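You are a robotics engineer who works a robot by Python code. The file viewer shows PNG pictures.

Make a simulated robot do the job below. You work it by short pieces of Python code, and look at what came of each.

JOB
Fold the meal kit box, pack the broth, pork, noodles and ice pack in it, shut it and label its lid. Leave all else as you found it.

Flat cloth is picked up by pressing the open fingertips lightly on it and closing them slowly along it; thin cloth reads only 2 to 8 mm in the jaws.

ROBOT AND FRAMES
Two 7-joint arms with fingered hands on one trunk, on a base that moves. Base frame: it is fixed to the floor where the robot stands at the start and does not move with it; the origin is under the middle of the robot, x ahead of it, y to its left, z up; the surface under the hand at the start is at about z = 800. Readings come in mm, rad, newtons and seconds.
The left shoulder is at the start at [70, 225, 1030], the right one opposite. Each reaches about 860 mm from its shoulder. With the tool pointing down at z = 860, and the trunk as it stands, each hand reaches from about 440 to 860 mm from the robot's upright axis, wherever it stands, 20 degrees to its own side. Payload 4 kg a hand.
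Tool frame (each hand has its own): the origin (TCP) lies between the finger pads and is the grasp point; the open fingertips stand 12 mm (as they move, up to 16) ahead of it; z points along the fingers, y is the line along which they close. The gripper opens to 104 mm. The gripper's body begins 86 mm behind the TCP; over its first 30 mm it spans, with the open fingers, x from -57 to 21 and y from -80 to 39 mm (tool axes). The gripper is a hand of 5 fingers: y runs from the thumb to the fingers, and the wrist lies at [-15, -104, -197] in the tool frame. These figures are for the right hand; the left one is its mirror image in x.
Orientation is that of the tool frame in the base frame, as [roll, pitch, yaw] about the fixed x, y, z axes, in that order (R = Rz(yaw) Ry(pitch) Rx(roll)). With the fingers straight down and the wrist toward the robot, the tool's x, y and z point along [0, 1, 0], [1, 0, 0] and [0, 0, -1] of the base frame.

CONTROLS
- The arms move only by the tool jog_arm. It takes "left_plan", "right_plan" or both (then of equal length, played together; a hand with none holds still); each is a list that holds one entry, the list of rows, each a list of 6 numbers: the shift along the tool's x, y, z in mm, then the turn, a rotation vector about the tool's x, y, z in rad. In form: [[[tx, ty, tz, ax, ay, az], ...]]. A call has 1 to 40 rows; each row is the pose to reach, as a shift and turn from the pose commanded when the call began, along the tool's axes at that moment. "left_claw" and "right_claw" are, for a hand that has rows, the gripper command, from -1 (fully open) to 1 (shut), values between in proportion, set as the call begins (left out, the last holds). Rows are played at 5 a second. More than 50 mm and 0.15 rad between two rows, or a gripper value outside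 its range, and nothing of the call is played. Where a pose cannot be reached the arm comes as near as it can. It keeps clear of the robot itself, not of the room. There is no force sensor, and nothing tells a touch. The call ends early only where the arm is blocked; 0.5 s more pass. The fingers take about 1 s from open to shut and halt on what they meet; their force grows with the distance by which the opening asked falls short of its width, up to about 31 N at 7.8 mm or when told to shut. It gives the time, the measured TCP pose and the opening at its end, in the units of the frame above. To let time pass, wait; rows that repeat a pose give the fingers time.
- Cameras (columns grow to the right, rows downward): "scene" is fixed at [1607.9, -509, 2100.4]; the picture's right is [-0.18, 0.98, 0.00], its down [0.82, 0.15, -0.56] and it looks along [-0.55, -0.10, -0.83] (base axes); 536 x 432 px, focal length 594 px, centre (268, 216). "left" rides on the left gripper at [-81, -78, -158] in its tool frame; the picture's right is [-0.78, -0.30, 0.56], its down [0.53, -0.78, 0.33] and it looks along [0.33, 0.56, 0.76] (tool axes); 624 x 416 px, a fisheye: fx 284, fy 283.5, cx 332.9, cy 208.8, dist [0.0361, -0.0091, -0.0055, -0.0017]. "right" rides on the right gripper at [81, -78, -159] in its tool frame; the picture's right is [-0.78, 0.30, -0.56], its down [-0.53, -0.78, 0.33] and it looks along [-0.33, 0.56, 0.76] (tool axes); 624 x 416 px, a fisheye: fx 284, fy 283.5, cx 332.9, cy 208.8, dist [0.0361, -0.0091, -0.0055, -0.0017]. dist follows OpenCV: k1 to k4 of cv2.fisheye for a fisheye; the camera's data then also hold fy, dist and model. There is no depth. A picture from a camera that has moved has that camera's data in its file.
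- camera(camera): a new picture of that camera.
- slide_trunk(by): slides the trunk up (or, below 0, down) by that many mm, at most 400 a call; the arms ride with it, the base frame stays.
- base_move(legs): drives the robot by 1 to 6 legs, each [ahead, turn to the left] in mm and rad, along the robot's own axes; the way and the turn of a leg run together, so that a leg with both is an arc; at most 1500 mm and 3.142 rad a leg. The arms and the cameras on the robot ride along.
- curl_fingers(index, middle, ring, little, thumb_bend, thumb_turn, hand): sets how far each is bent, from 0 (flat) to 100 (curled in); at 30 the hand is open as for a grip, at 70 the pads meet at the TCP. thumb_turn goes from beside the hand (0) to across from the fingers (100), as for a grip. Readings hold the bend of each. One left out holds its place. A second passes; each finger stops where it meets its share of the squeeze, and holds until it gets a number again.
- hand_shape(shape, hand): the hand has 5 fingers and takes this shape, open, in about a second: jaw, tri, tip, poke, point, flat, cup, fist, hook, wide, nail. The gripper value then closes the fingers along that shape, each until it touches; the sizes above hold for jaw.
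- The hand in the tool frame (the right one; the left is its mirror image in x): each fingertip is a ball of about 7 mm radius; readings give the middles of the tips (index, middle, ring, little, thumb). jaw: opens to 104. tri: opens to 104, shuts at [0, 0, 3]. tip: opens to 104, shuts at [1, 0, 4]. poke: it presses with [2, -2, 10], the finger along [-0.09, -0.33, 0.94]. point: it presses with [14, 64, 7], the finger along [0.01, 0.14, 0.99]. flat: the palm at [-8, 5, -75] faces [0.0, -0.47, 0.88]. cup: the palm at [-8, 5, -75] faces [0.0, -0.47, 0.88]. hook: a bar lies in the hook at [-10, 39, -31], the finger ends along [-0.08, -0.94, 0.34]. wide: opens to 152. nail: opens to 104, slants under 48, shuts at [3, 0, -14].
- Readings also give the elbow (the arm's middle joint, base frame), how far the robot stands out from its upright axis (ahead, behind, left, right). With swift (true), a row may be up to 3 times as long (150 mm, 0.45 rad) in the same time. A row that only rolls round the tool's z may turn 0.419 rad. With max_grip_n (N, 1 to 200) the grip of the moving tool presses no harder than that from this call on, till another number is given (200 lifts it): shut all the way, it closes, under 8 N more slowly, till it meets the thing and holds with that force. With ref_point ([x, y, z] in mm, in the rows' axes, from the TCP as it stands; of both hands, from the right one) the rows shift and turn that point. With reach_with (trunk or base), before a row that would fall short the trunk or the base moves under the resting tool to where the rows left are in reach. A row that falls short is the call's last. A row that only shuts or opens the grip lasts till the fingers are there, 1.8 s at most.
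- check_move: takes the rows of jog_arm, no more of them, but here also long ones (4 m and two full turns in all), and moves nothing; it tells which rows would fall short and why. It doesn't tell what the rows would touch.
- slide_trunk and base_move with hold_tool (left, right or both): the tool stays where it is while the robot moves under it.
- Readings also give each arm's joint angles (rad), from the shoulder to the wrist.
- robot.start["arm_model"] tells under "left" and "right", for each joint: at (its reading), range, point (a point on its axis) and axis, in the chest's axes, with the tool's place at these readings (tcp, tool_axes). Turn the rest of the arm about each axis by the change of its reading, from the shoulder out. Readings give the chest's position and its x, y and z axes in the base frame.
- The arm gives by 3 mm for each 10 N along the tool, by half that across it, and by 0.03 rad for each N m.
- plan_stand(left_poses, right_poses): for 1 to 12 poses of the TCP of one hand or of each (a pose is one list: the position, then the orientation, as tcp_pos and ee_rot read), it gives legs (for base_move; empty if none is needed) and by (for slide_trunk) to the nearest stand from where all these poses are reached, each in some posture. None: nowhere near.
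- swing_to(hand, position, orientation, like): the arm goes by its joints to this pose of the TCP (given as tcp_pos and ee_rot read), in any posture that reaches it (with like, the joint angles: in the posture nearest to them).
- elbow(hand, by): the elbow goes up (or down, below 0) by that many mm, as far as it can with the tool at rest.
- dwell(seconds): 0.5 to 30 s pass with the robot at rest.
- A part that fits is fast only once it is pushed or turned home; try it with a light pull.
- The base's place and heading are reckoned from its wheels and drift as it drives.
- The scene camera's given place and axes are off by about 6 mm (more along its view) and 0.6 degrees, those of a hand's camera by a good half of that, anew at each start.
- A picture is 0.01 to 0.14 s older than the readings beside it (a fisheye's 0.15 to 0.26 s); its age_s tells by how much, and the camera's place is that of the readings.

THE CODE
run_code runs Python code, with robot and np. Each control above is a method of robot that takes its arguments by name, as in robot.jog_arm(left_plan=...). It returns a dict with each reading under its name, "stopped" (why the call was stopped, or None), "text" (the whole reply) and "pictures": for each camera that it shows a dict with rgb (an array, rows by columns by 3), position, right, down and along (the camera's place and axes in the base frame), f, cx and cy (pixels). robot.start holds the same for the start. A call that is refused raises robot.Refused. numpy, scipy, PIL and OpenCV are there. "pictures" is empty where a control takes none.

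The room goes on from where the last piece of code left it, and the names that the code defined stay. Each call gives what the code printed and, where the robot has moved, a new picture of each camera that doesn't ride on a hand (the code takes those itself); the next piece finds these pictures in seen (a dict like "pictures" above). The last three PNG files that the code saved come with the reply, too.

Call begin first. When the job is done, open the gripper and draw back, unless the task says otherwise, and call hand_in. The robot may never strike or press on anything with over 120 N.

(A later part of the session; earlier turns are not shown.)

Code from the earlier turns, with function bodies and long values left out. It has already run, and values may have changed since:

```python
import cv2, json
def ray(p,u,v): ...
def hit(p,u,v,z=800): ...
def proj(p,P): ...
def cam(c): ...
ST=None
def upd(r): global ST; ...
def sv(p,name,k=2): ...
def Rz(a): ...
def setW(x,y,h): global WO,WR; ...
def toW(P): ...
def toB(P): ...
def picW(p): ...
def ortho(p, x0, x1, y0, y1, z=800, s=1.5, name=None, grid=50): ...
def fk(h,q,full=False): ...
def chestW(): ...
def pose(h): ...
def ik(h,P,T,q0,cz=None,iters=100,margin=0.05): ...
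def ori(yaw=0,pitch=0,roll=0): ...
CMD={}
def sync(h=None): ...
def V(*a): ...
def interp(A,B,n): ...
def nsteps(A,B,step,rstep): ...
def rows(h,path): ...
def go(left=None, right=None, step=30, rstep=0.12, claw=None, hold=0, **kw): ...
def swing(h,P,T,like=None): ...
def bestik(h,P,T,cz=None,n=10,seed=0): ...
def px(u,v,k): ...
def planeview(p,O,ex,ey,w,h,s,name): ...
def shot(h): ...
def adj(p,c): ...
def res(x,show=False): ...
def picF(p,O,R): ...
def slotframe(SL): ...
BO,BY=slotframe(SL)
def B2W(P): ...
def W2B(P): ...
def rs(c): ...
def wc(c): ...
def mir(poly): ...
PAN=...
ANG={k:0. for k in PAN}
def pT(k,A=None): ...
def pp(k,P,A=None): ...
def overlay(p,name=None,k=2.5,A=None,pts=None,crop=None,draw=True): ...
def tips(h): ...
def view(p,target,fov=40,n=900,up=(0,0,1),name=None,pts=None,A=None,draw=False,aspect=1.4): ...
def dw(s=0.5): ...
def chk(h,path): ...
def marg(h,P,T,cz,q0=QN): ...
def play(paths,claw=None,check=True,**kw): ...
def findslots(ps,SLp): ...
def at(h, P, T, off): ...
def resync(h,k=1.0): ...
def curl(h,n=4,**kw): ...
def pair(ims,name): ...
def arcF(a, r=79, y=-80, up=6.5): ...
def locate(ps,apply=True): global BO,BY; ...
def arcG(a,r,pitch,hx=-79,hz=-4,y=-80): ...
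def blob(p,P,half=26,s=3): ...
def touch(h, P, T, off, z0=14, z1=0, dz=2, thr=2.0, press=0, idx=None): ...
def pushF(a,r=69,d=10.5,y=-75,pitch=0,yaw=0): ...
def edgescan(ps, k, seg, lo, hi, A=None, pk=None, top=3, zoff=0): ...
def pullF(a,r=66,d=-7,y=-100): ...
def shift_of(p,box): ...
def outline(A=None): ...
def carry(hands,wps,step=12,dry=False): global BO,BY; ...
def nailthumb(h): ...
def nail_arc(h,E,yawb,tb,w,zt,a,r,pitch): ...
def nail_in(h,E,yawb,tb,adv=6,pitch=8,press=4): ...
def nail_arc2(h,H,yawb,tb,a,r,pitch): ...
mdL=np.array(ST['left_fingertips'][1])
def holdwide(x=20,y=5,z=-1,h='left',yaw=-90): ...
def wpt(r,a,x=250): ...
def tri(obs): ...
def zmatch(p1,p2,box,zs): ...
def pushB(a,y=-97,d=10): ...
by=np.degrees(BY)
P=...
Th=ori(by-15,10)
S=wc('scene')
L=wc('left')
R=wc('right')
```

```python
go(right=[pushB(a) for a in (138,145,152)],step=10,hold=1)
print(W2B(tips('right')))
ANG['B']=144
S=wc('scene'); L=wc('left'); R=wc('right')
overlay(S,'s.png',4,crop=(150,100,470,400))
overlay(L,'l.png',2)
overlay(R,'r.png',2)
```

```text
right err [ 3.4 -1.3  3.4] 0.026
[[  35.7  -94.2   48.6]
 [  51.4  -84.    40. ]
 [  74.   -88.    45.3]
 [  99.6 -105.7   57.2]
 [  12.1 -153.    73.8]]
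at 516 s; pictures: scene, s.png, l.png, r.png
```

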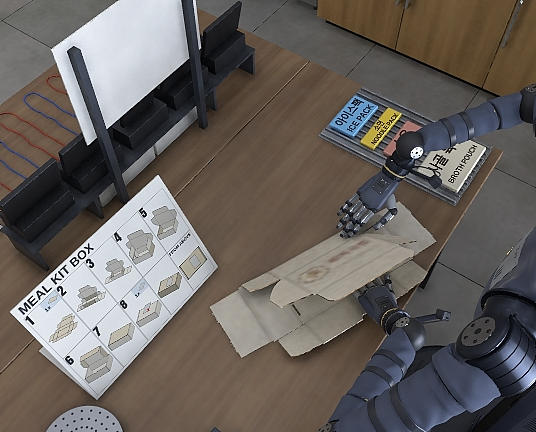

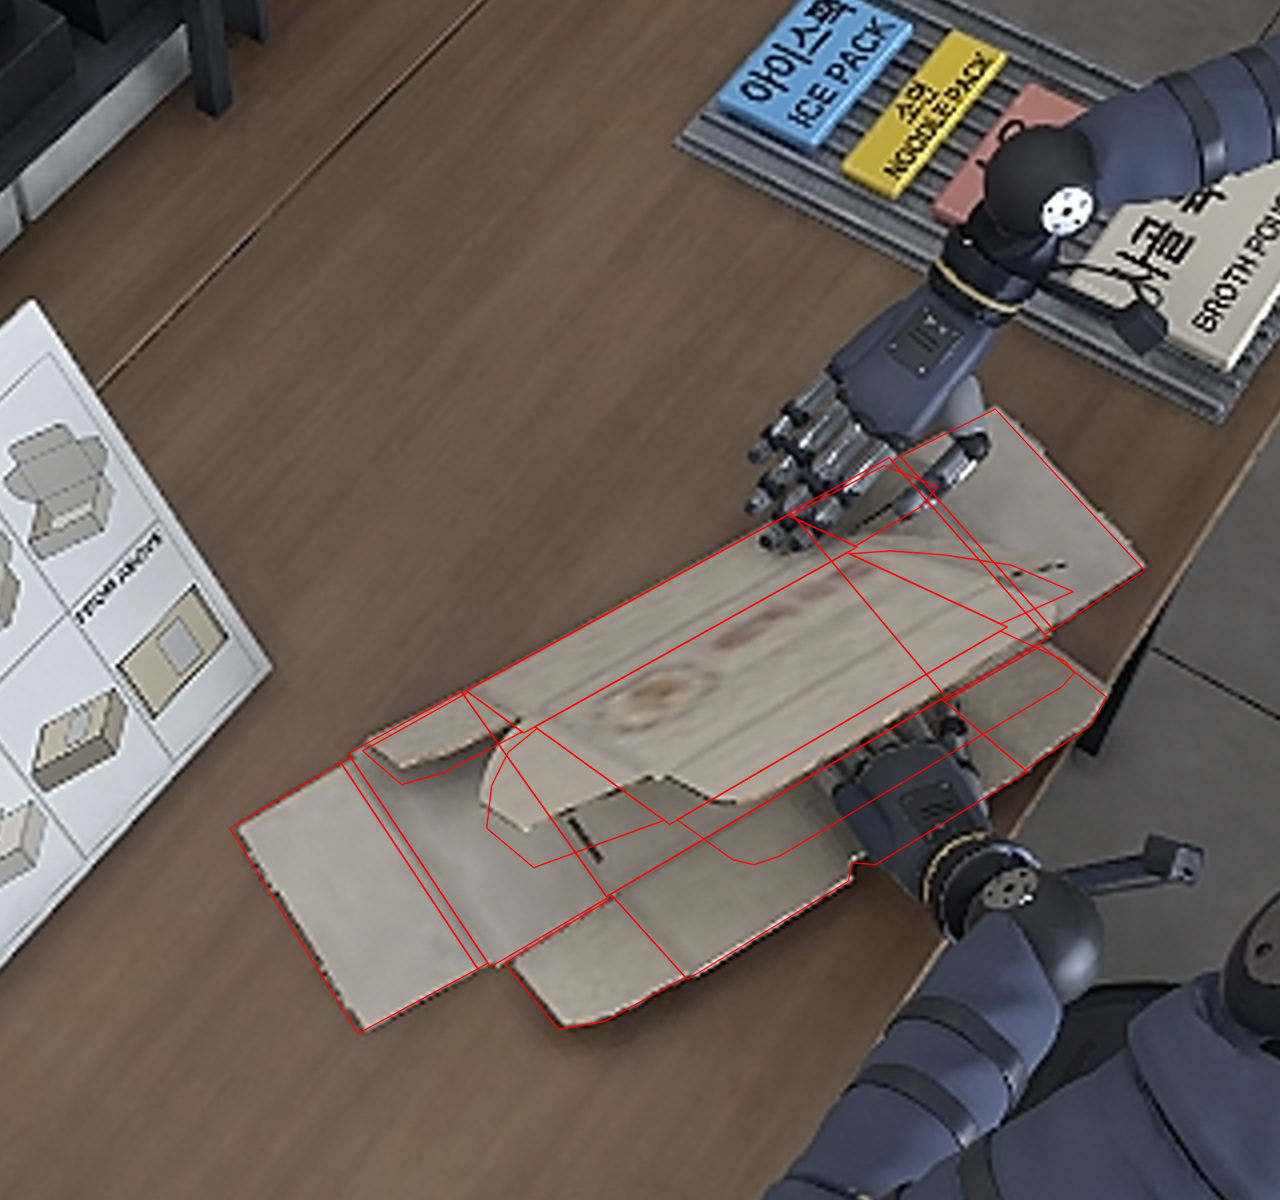

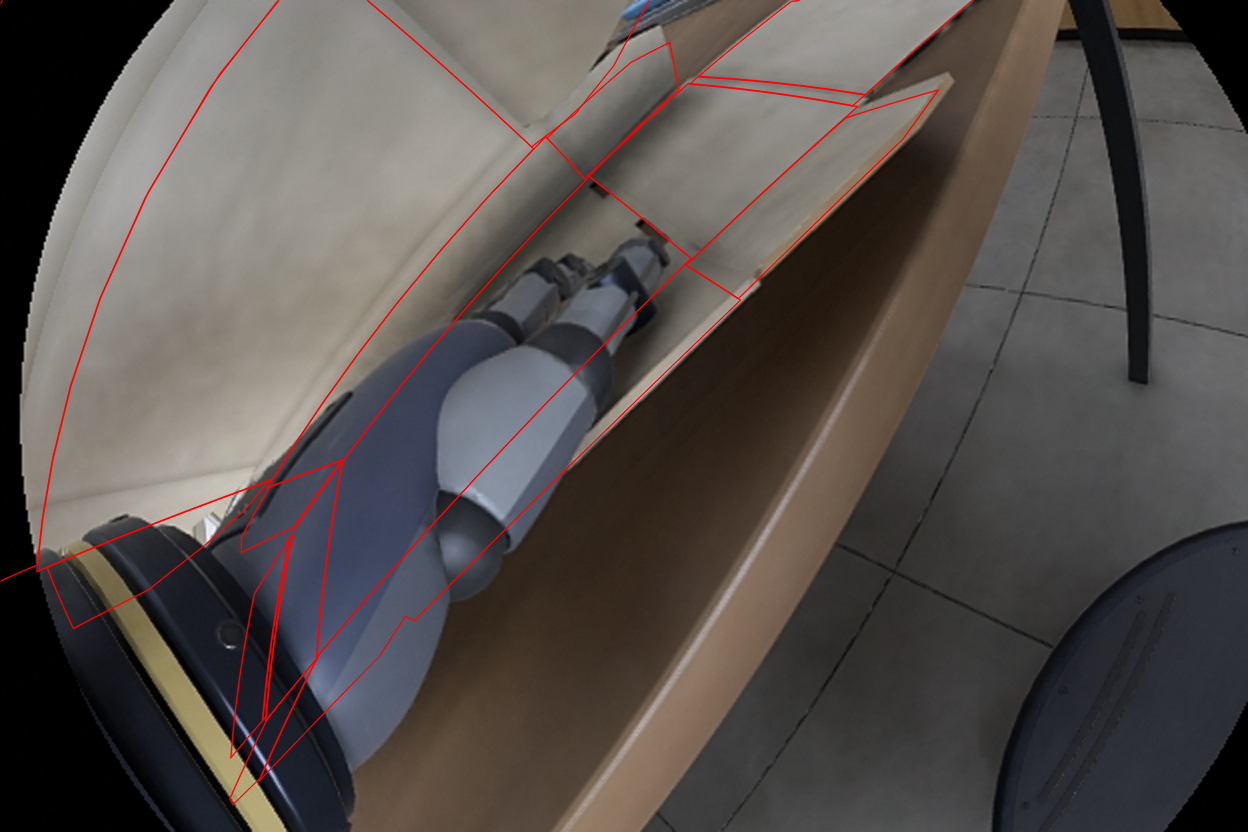

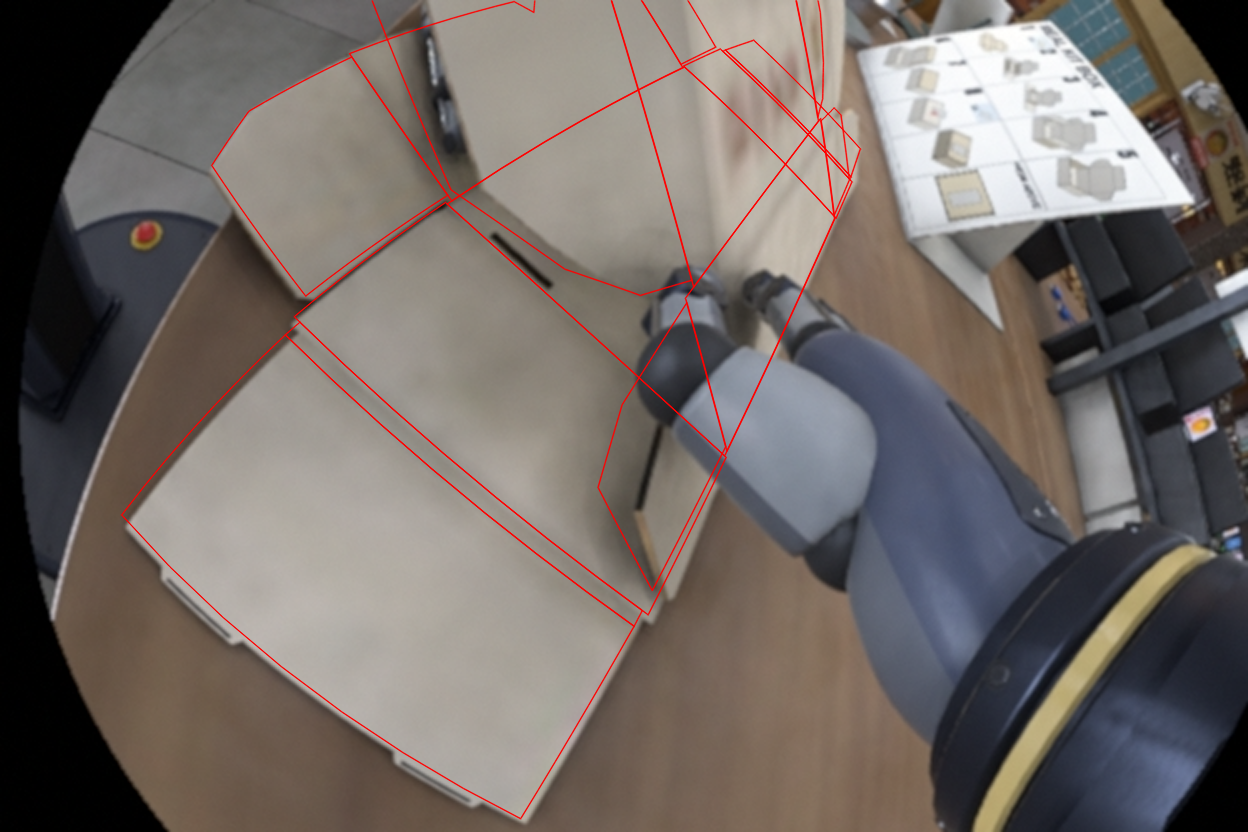

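```python
go(right=[pushB(a) for a in (158,163)],step=8,hold=1)
print(W2B(tips('right')))
ANG['B']=148
S=wc('scene'); L=wc('left'); R=wc('right')
edgescan([S],'tuck',[(401,-95),(401,95)],130,165,pk='B')
edgescan([S],'eBL',[(163,130),(163,180)],130,165,pk='B')
overlay(S,'s.png',4,crop=(150,100,470,400))
overlay(R,'r.png',2)
```

```text
right err [ 4.1 -1.8  5.4] 0.048
[[  32.7  -93.    43.6]
 [  46.1  -84.6   34.5]
 [  68.7  -88.9   37.7]
 [  94.2 -107.1   49.2]
 [   5.9 -154.    64.3]]
tuck [(140.5, 14.7), (151.0, 8.1), (154.0, 5.5)]
eBL [(137.0, 13.2), (147.5, 8.3), (150.5, 7.5)]
at 517 s; pictures: scene, s.png, r.png
```

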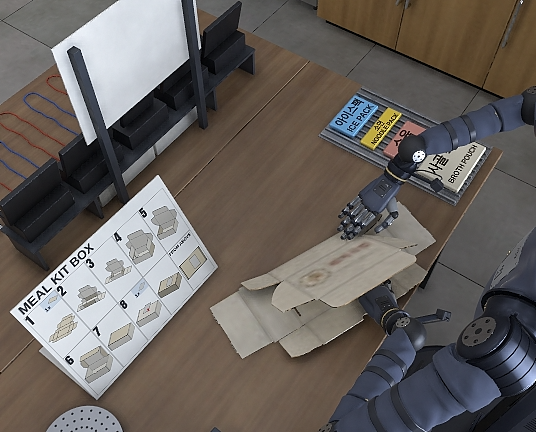

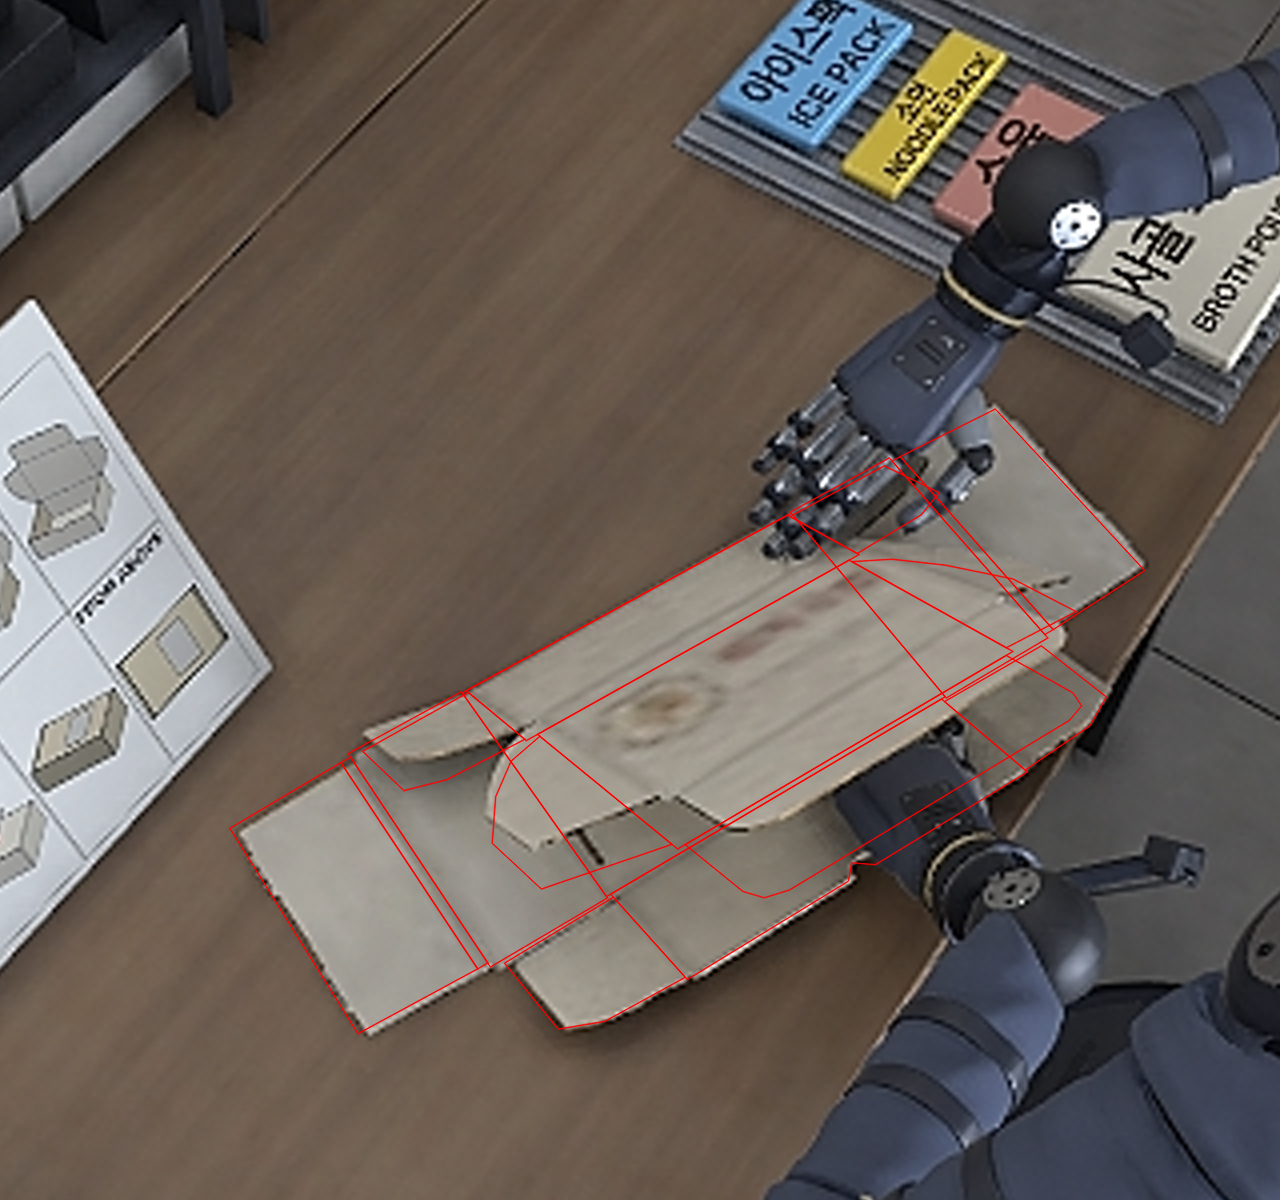

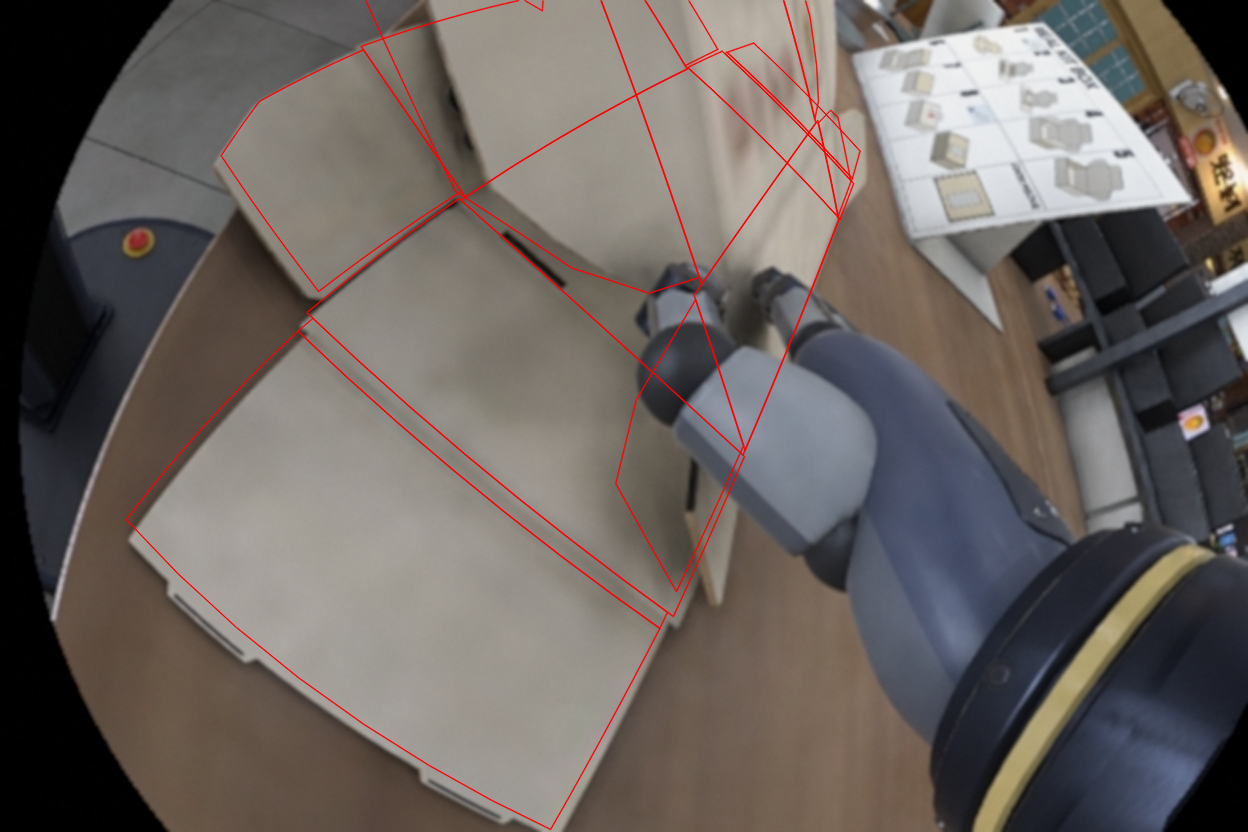

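```python
go(right=[pushB(a) for a in (150,135,120,105,92,80,72)],step=12,hold=2)
ANG['B']=84
S=wc('scene'); L=wc('left'); R=wc('right')
locate([S])
edgescan([S],'tuck',[(401,-95),(401,95)],60,110,pk='B')
edgescan([S,L],'eBL',[(163,130),(163,180)],60,110,pk='B')
overlay(S,'s.png',4,crop=(150,100,470,400))
overlay(L,'l.png',2)
overlay(R,'r.png',2)
```

```text
shift [ 0.1 -3.5] turn 0.74 n 4 res 0.9
box [559.2  56.6 804.8] -20.61
tuck [(105.5, 14.6), (101.0, 6.9), (99.0, 5.8)]
eBL [(90.0, 10.5), (107.5, 10.4), (103.5, 9.6)]
eBL [(107.5, 9.5), (76.5, 6.7), (97.5, 5.7)]
at 521 s; pictures: scene, s.png, l.png, r.png
```

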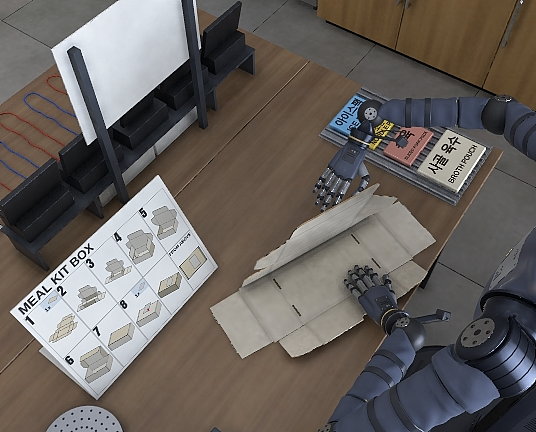

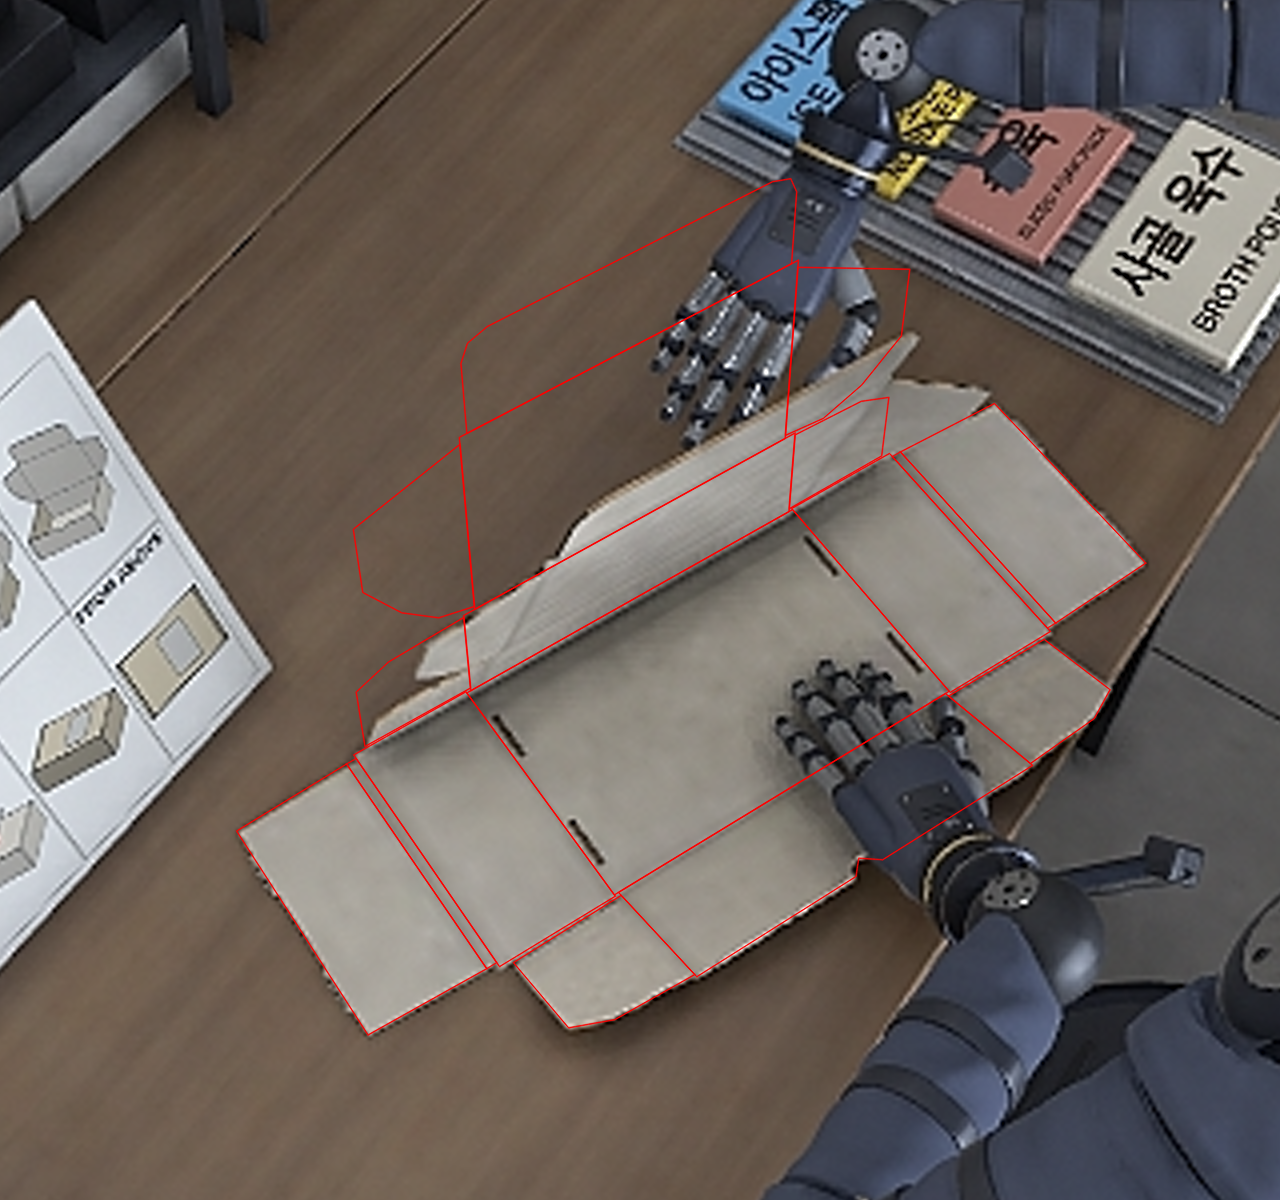

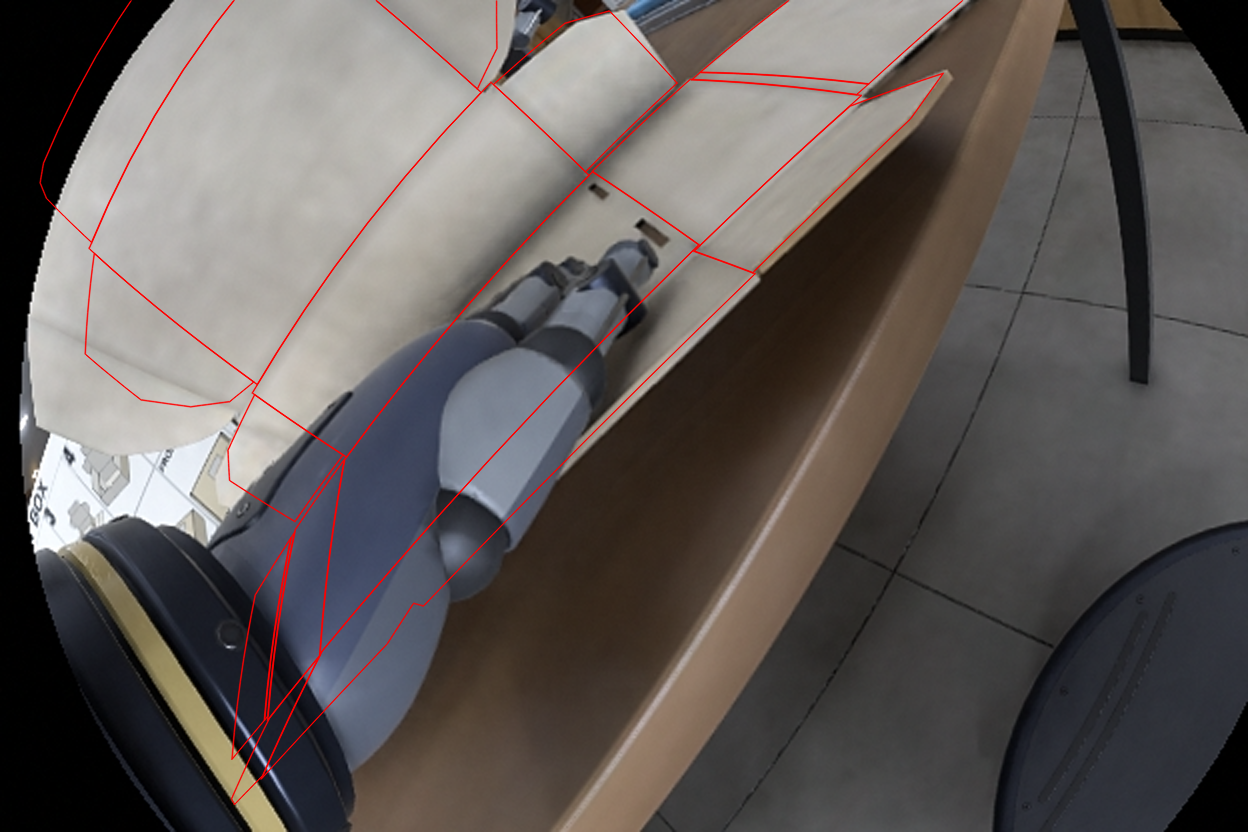

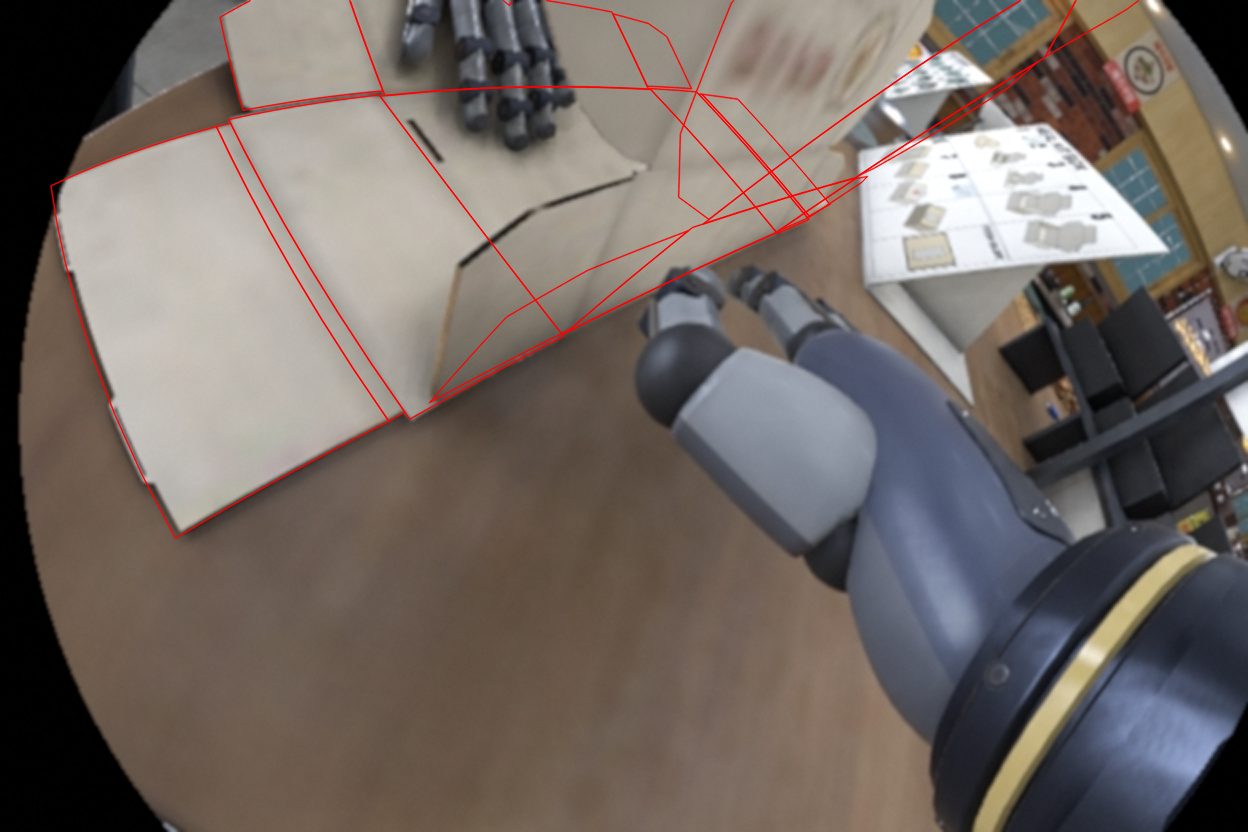

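```python
ANG['B']=106
for k in PAN: print(k,PAN[k][:3],np.round(PAN[k][3]).tolist())
def wingpose(A,pt=(262,-168),back=0,k='wR'):
    R_,t=pT(k,A); R_=Rz(BY)@R_; s=1 if k=='wR' else -1
    z=s*R_[:,1]; y=-R_[:,2]; T=np.c_[np.cross(y,z),y,z]
    return pp(k,[pt],A)[0]-back*z,T
P,T=CMD['right']
go(right=(P+Rz(BY)@V(10,-130,70),None),step=25)
upd(robot.hand_shape(shape='jaw',hand='right')); dw(1.0)
for b in (0,90):
    P,T=wingpose(ANG,back=b); print(P,marg('right',P,T,1200)[:2])
go(right=wingpose(ANG,back=95),claw={'right':0.1},step=25,hold=2)
S=wc('scene'); R=wc('right')
edgescan([S,R],'wR',[(236,-190),(295,-190),(325,-120)],-10,50)
overlay(S,'s.png',4,crop=(150,100,470,400))
overlay(R,'r.png',2)
```

```text
base (None, None, None) [[-82, -129], [-82, 129], [82, 129], [82, -129]]
F ('base', (-82, 0), (0, 1)) [[-82, -126], [-163, -126], [-163, -10], [-153, 0], [-163, 10], [-163, 126], [-82, 126]]
B ('base', (82, 0), (0, -1)) [[82, -126], [163, -126], [163, 126], [82, 126]]
lid ('B', (163, 0), (0, -1)) [[163, -118], [325, -118], [325, 118], [163, 118]]
tuck ('lid', (325, 0), (0, -1)) [[325, -113], [383, -113], [396, -108], [401, -95], [401, 95], [396, 108], [383, 113], [325, 113]]
eFL ('F', (0, 126), (1, 0)) [[-85, 126], [-86, 204], [-146, 204], [-158, 180], [-161, 126]]
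eBL ('B', (0, 126), (1, 0)) [[85, 126], [86, 204], [146, 204], [158, 180], [161, 126]]
wL ('lid', (0, 118), (1, 0)) [[166, 118], [174, 143], [198, 167], [236, 190], [295, 190], [319, 118]]
SL ('base', (0, 129), (1, 0)) [[-83, 129], [-83, 212], [83, 212], [83, 129]]
TL ('SL', (0, 212), (1, 0)) [[-80, 212], [-80, 219], [80, 219], [80, 212]]
IL ('TL', (0, 219), (1, 0)) [[-80, 219], [-77, 299], [77, 299], [80, 219]]
eFR ('F', (0, -126), (-1, 0)) [[-85, -126], [-86, -204], [-146, -204], [-158, -180], [-161, -126]]
eBR ('B', (0, -126), (-1, 0)) [[85, -126], [86, -204], [146, -204], [158, -180], [161, -126]]
wR ('lid', (0, -118), (-1, 0)) [[166, -118], [174, -143], [198, -167], [236, -190], [295, -190], [319, -118]]
SR ('base', (0, -129), (-1, 0)) [[-83, -129], [-83, -212], [83, -212], [83, -129]]
TR ('SR', (0, -212), (-1, 0)) [[-80, -212], [-80, -219], [80, -219], [80, -212]]
IR ('TR', (0, -219), (-1, 0)) [[-80, -219], [-77, -299], [77, -299], [80, -219]]
[ 517.3 -104.5  973.6] (np.float64(0.32189762151958456), array([-0.5,  0.1, -0.1,  2.2, -0.7,  0.2,  2.1]))
[ 462.2 -175.2  965.9] (np.float64(0.26994692856751357), array([-0.7,  0.1,  0.1,  2.2, -0.6,  0.4,  2.2]))
right err [ 2.9 -0.1  1.5] 0.007
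wR [(28.5, 10.3), (26.0, 10.0), (37.5, 4.4)]
wR [(27.5, 10.5), (7.0, 6.1), (2.5, 5.8)]
at 530 s; pictures: scene, s.png, r.png
```

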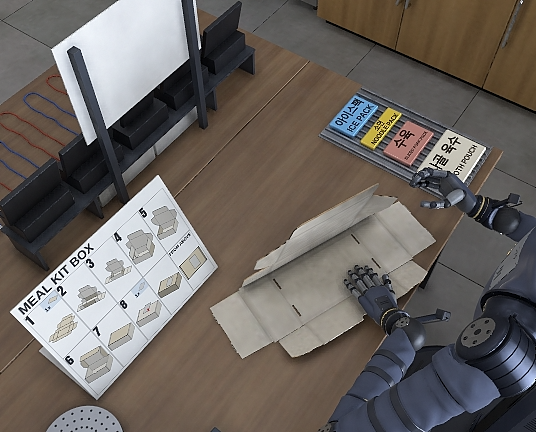

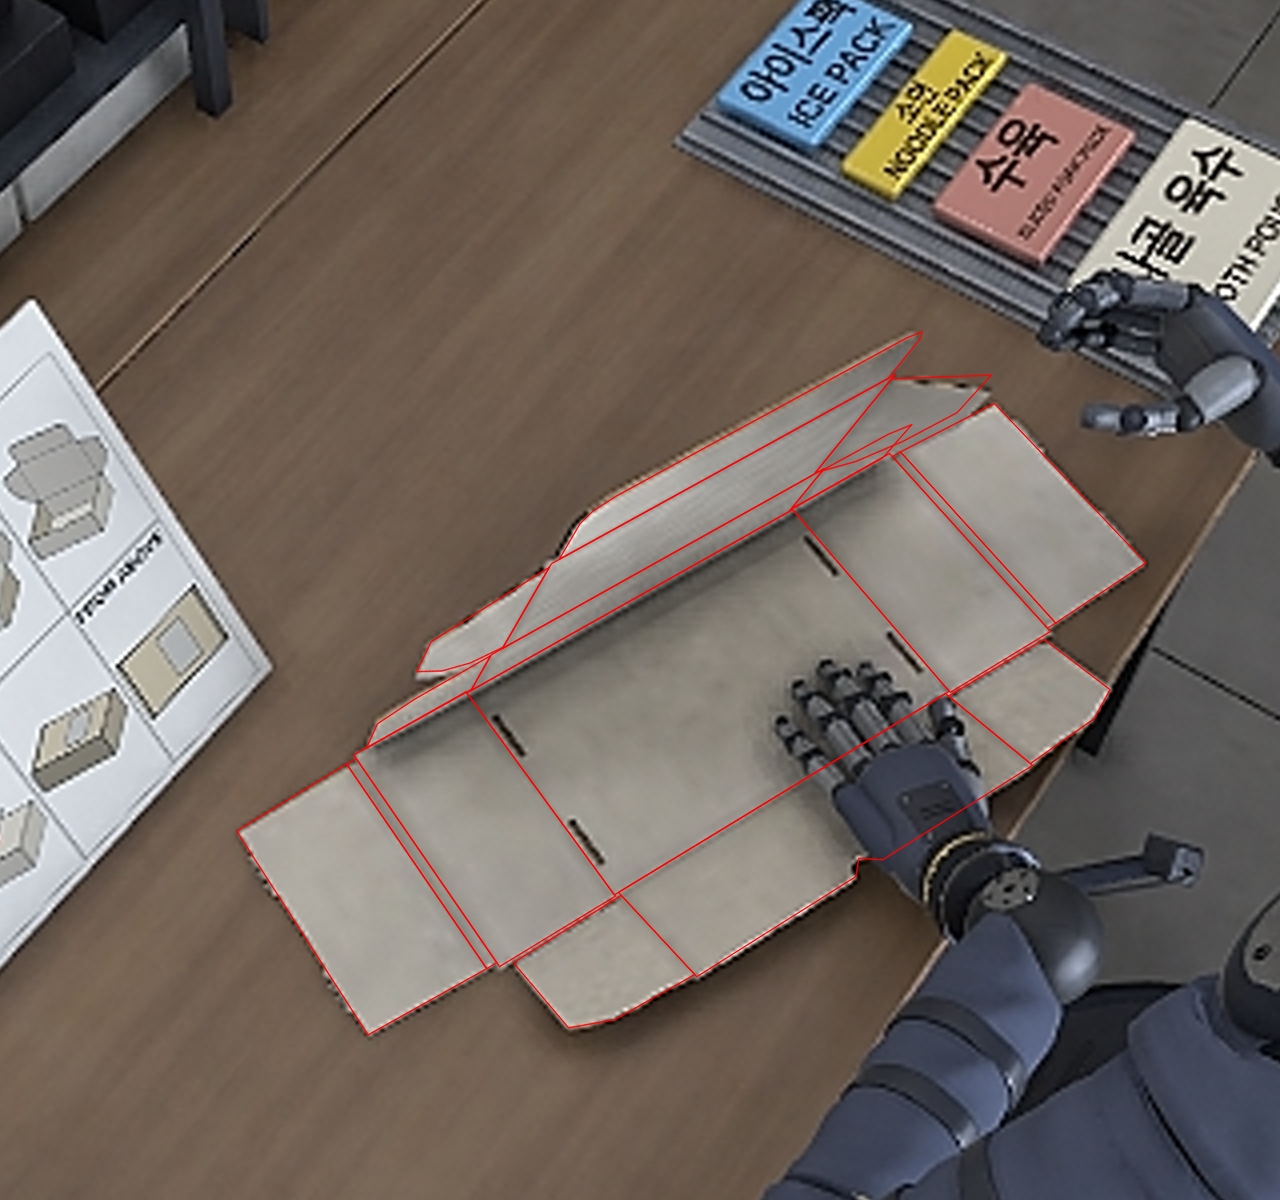

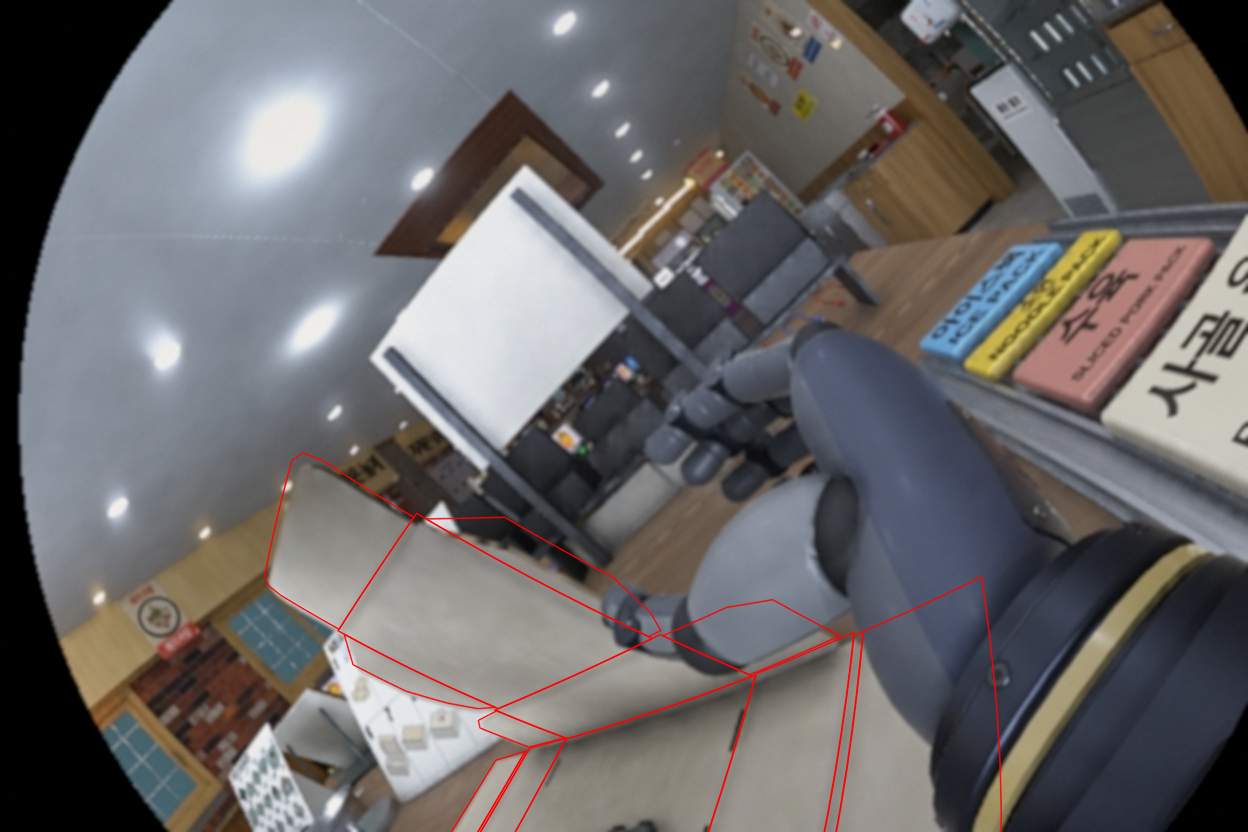

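```python
ANG['wR']=27.5
go(right=[wingpose(ANG,back=60),wingpose(ANG,back=0)],step=15,hold=1); resync('right',0.7)
go(right=wingpose(ANG),hold=1)
go(right=(None,None),claw={'right':1},hold=9,max_grip_n=14)
print(ST['right_opening'] if 'right_opening' in ST else [ (k,ST[k]) for k in ST if 'open' in k], ST['right_fingertips'])
def Aw(**k):
    A=dict(ANG); A.update(k); return A
go(right=[wingpose(Aw(B=b,lid=l,wR=w)) for b,l,w in [(100,0,20),(94,0,10),(89,0,0),(87,-8,-6),(87,-17,-9)]],step=10,rstep=0.08,hold=2)
ANG.update(B=87,lid=-17,wR=-9)
S=wc('scene'); L=wc('left')
overlay(S,'s.png',4,crop=(150,100,470,400))
overlay(L,'l.png',2)
```

```text
[] [[5.5, 4.1, 3.1], [-10.7, 3.9, 3.8], [-27.9, 4.0, 0.3], [-42.9, 4.2, -12.6], [0.0, -8.5, 2.9]]
at 540 s; pictures: scene, s.png, l.png
```

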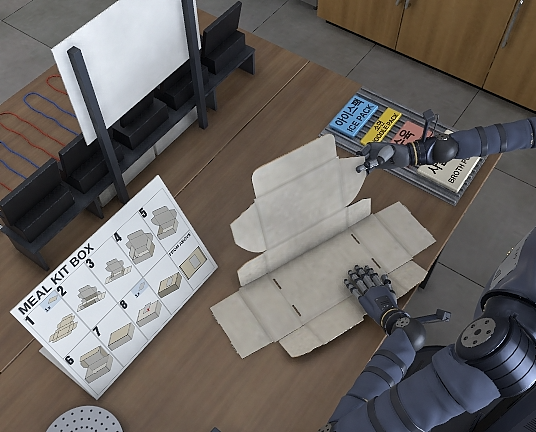

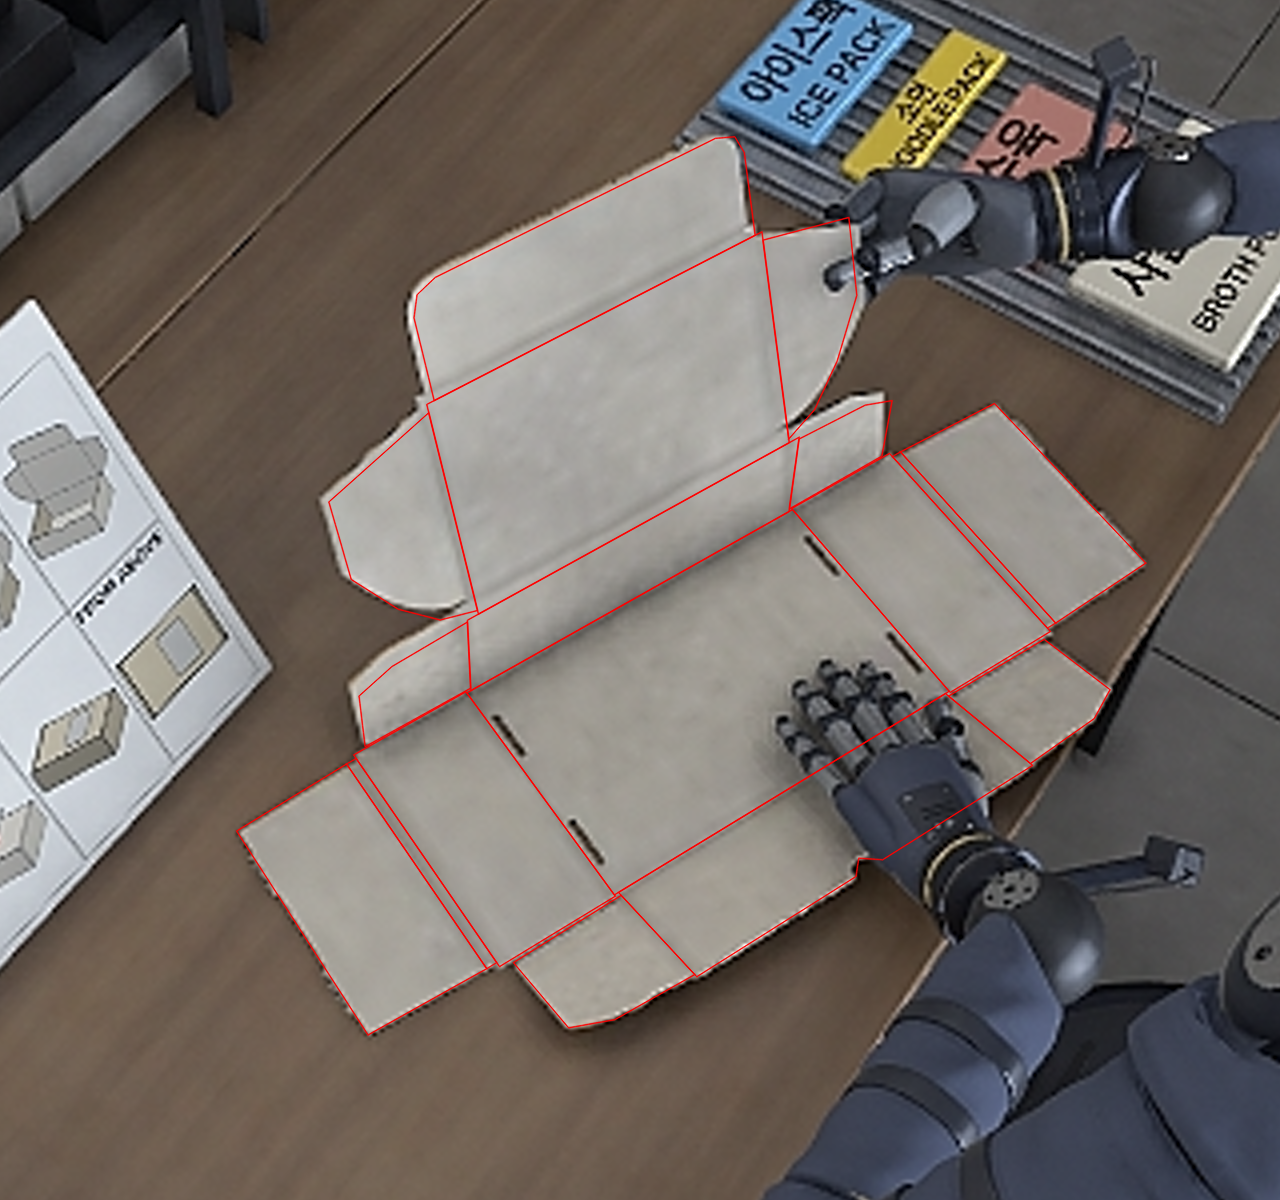

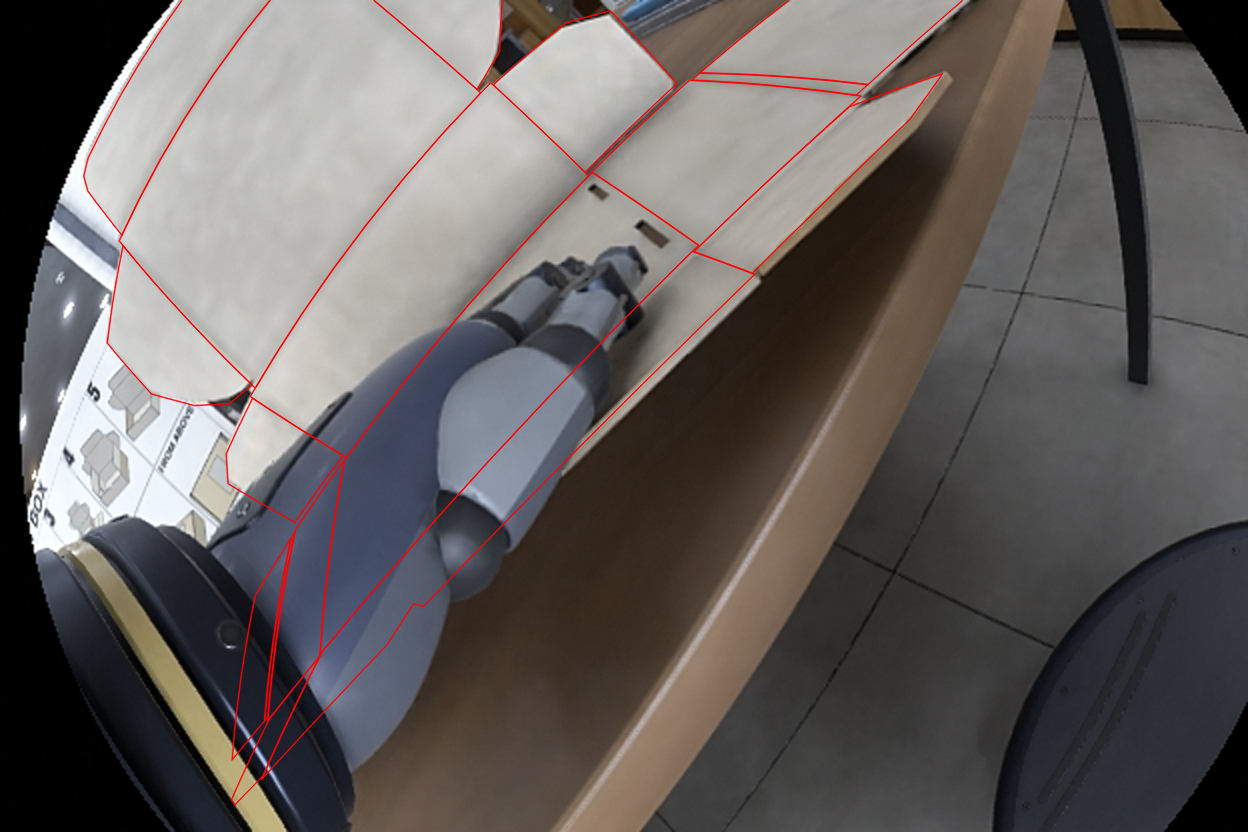

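```python
go(right=(None,None),claw={'right':0.0},hold=6)
P,T=CMD['right']
go(right=(P-80*T[:,2],None),step=20)
S=wc('scene'); L=wc('left'); R=wc('right')
def fitang(ps,keys,segs,A=None,span=15,it=2):
    A=dict(A or ANG)
    G=[]
    for p in ps:
        g=cv2.GaussianBlur(p['rgb'].astype(np.float32),(0,0),0.8); G.append((cv2.Sobel(g,cv2.CV_32F,1,0)/8,cv2.Sobel(g,cv2.CV_32F,0,1)/8))
    return G
edgescan([S,L],'eBL',[(161,130),(158,180),(146,204),(90,204)],60,110,pk='B')
edgescan([S,L],'eBR',[(161,-130),(158,-180),(146,-204),(90,-204)],60,110,pk='B')
edgescan([S,L],'tuck',[(401,-95),(401,95)],-30,30,pk='lid')
overlay(S,'s.png',4,crop=(150,100,470,400))
overlay(R,'r.png',2)
```

```text
eBL [(91.0, 15.0), (87.5, 14.6), (95.0, 5.7)]
eBL [(98.0, 4.1), (94.0, 3.8), (70.0, 1.2)]
eBR [(91.0, 14.2), (87.5, 12.5), (96.5, 6.8)]
eBR [(84.0, 15.0), (89.0, 14.9)]
tuck [(0.5, 15.0), (12.5, 4.5), (11.0, 4.1)]
tuck [(-14.0, 10.3), (-25.5, 3.2), (-22.5, 2.5)]
at 544 s; pictures: scene, s.png, r.png
```

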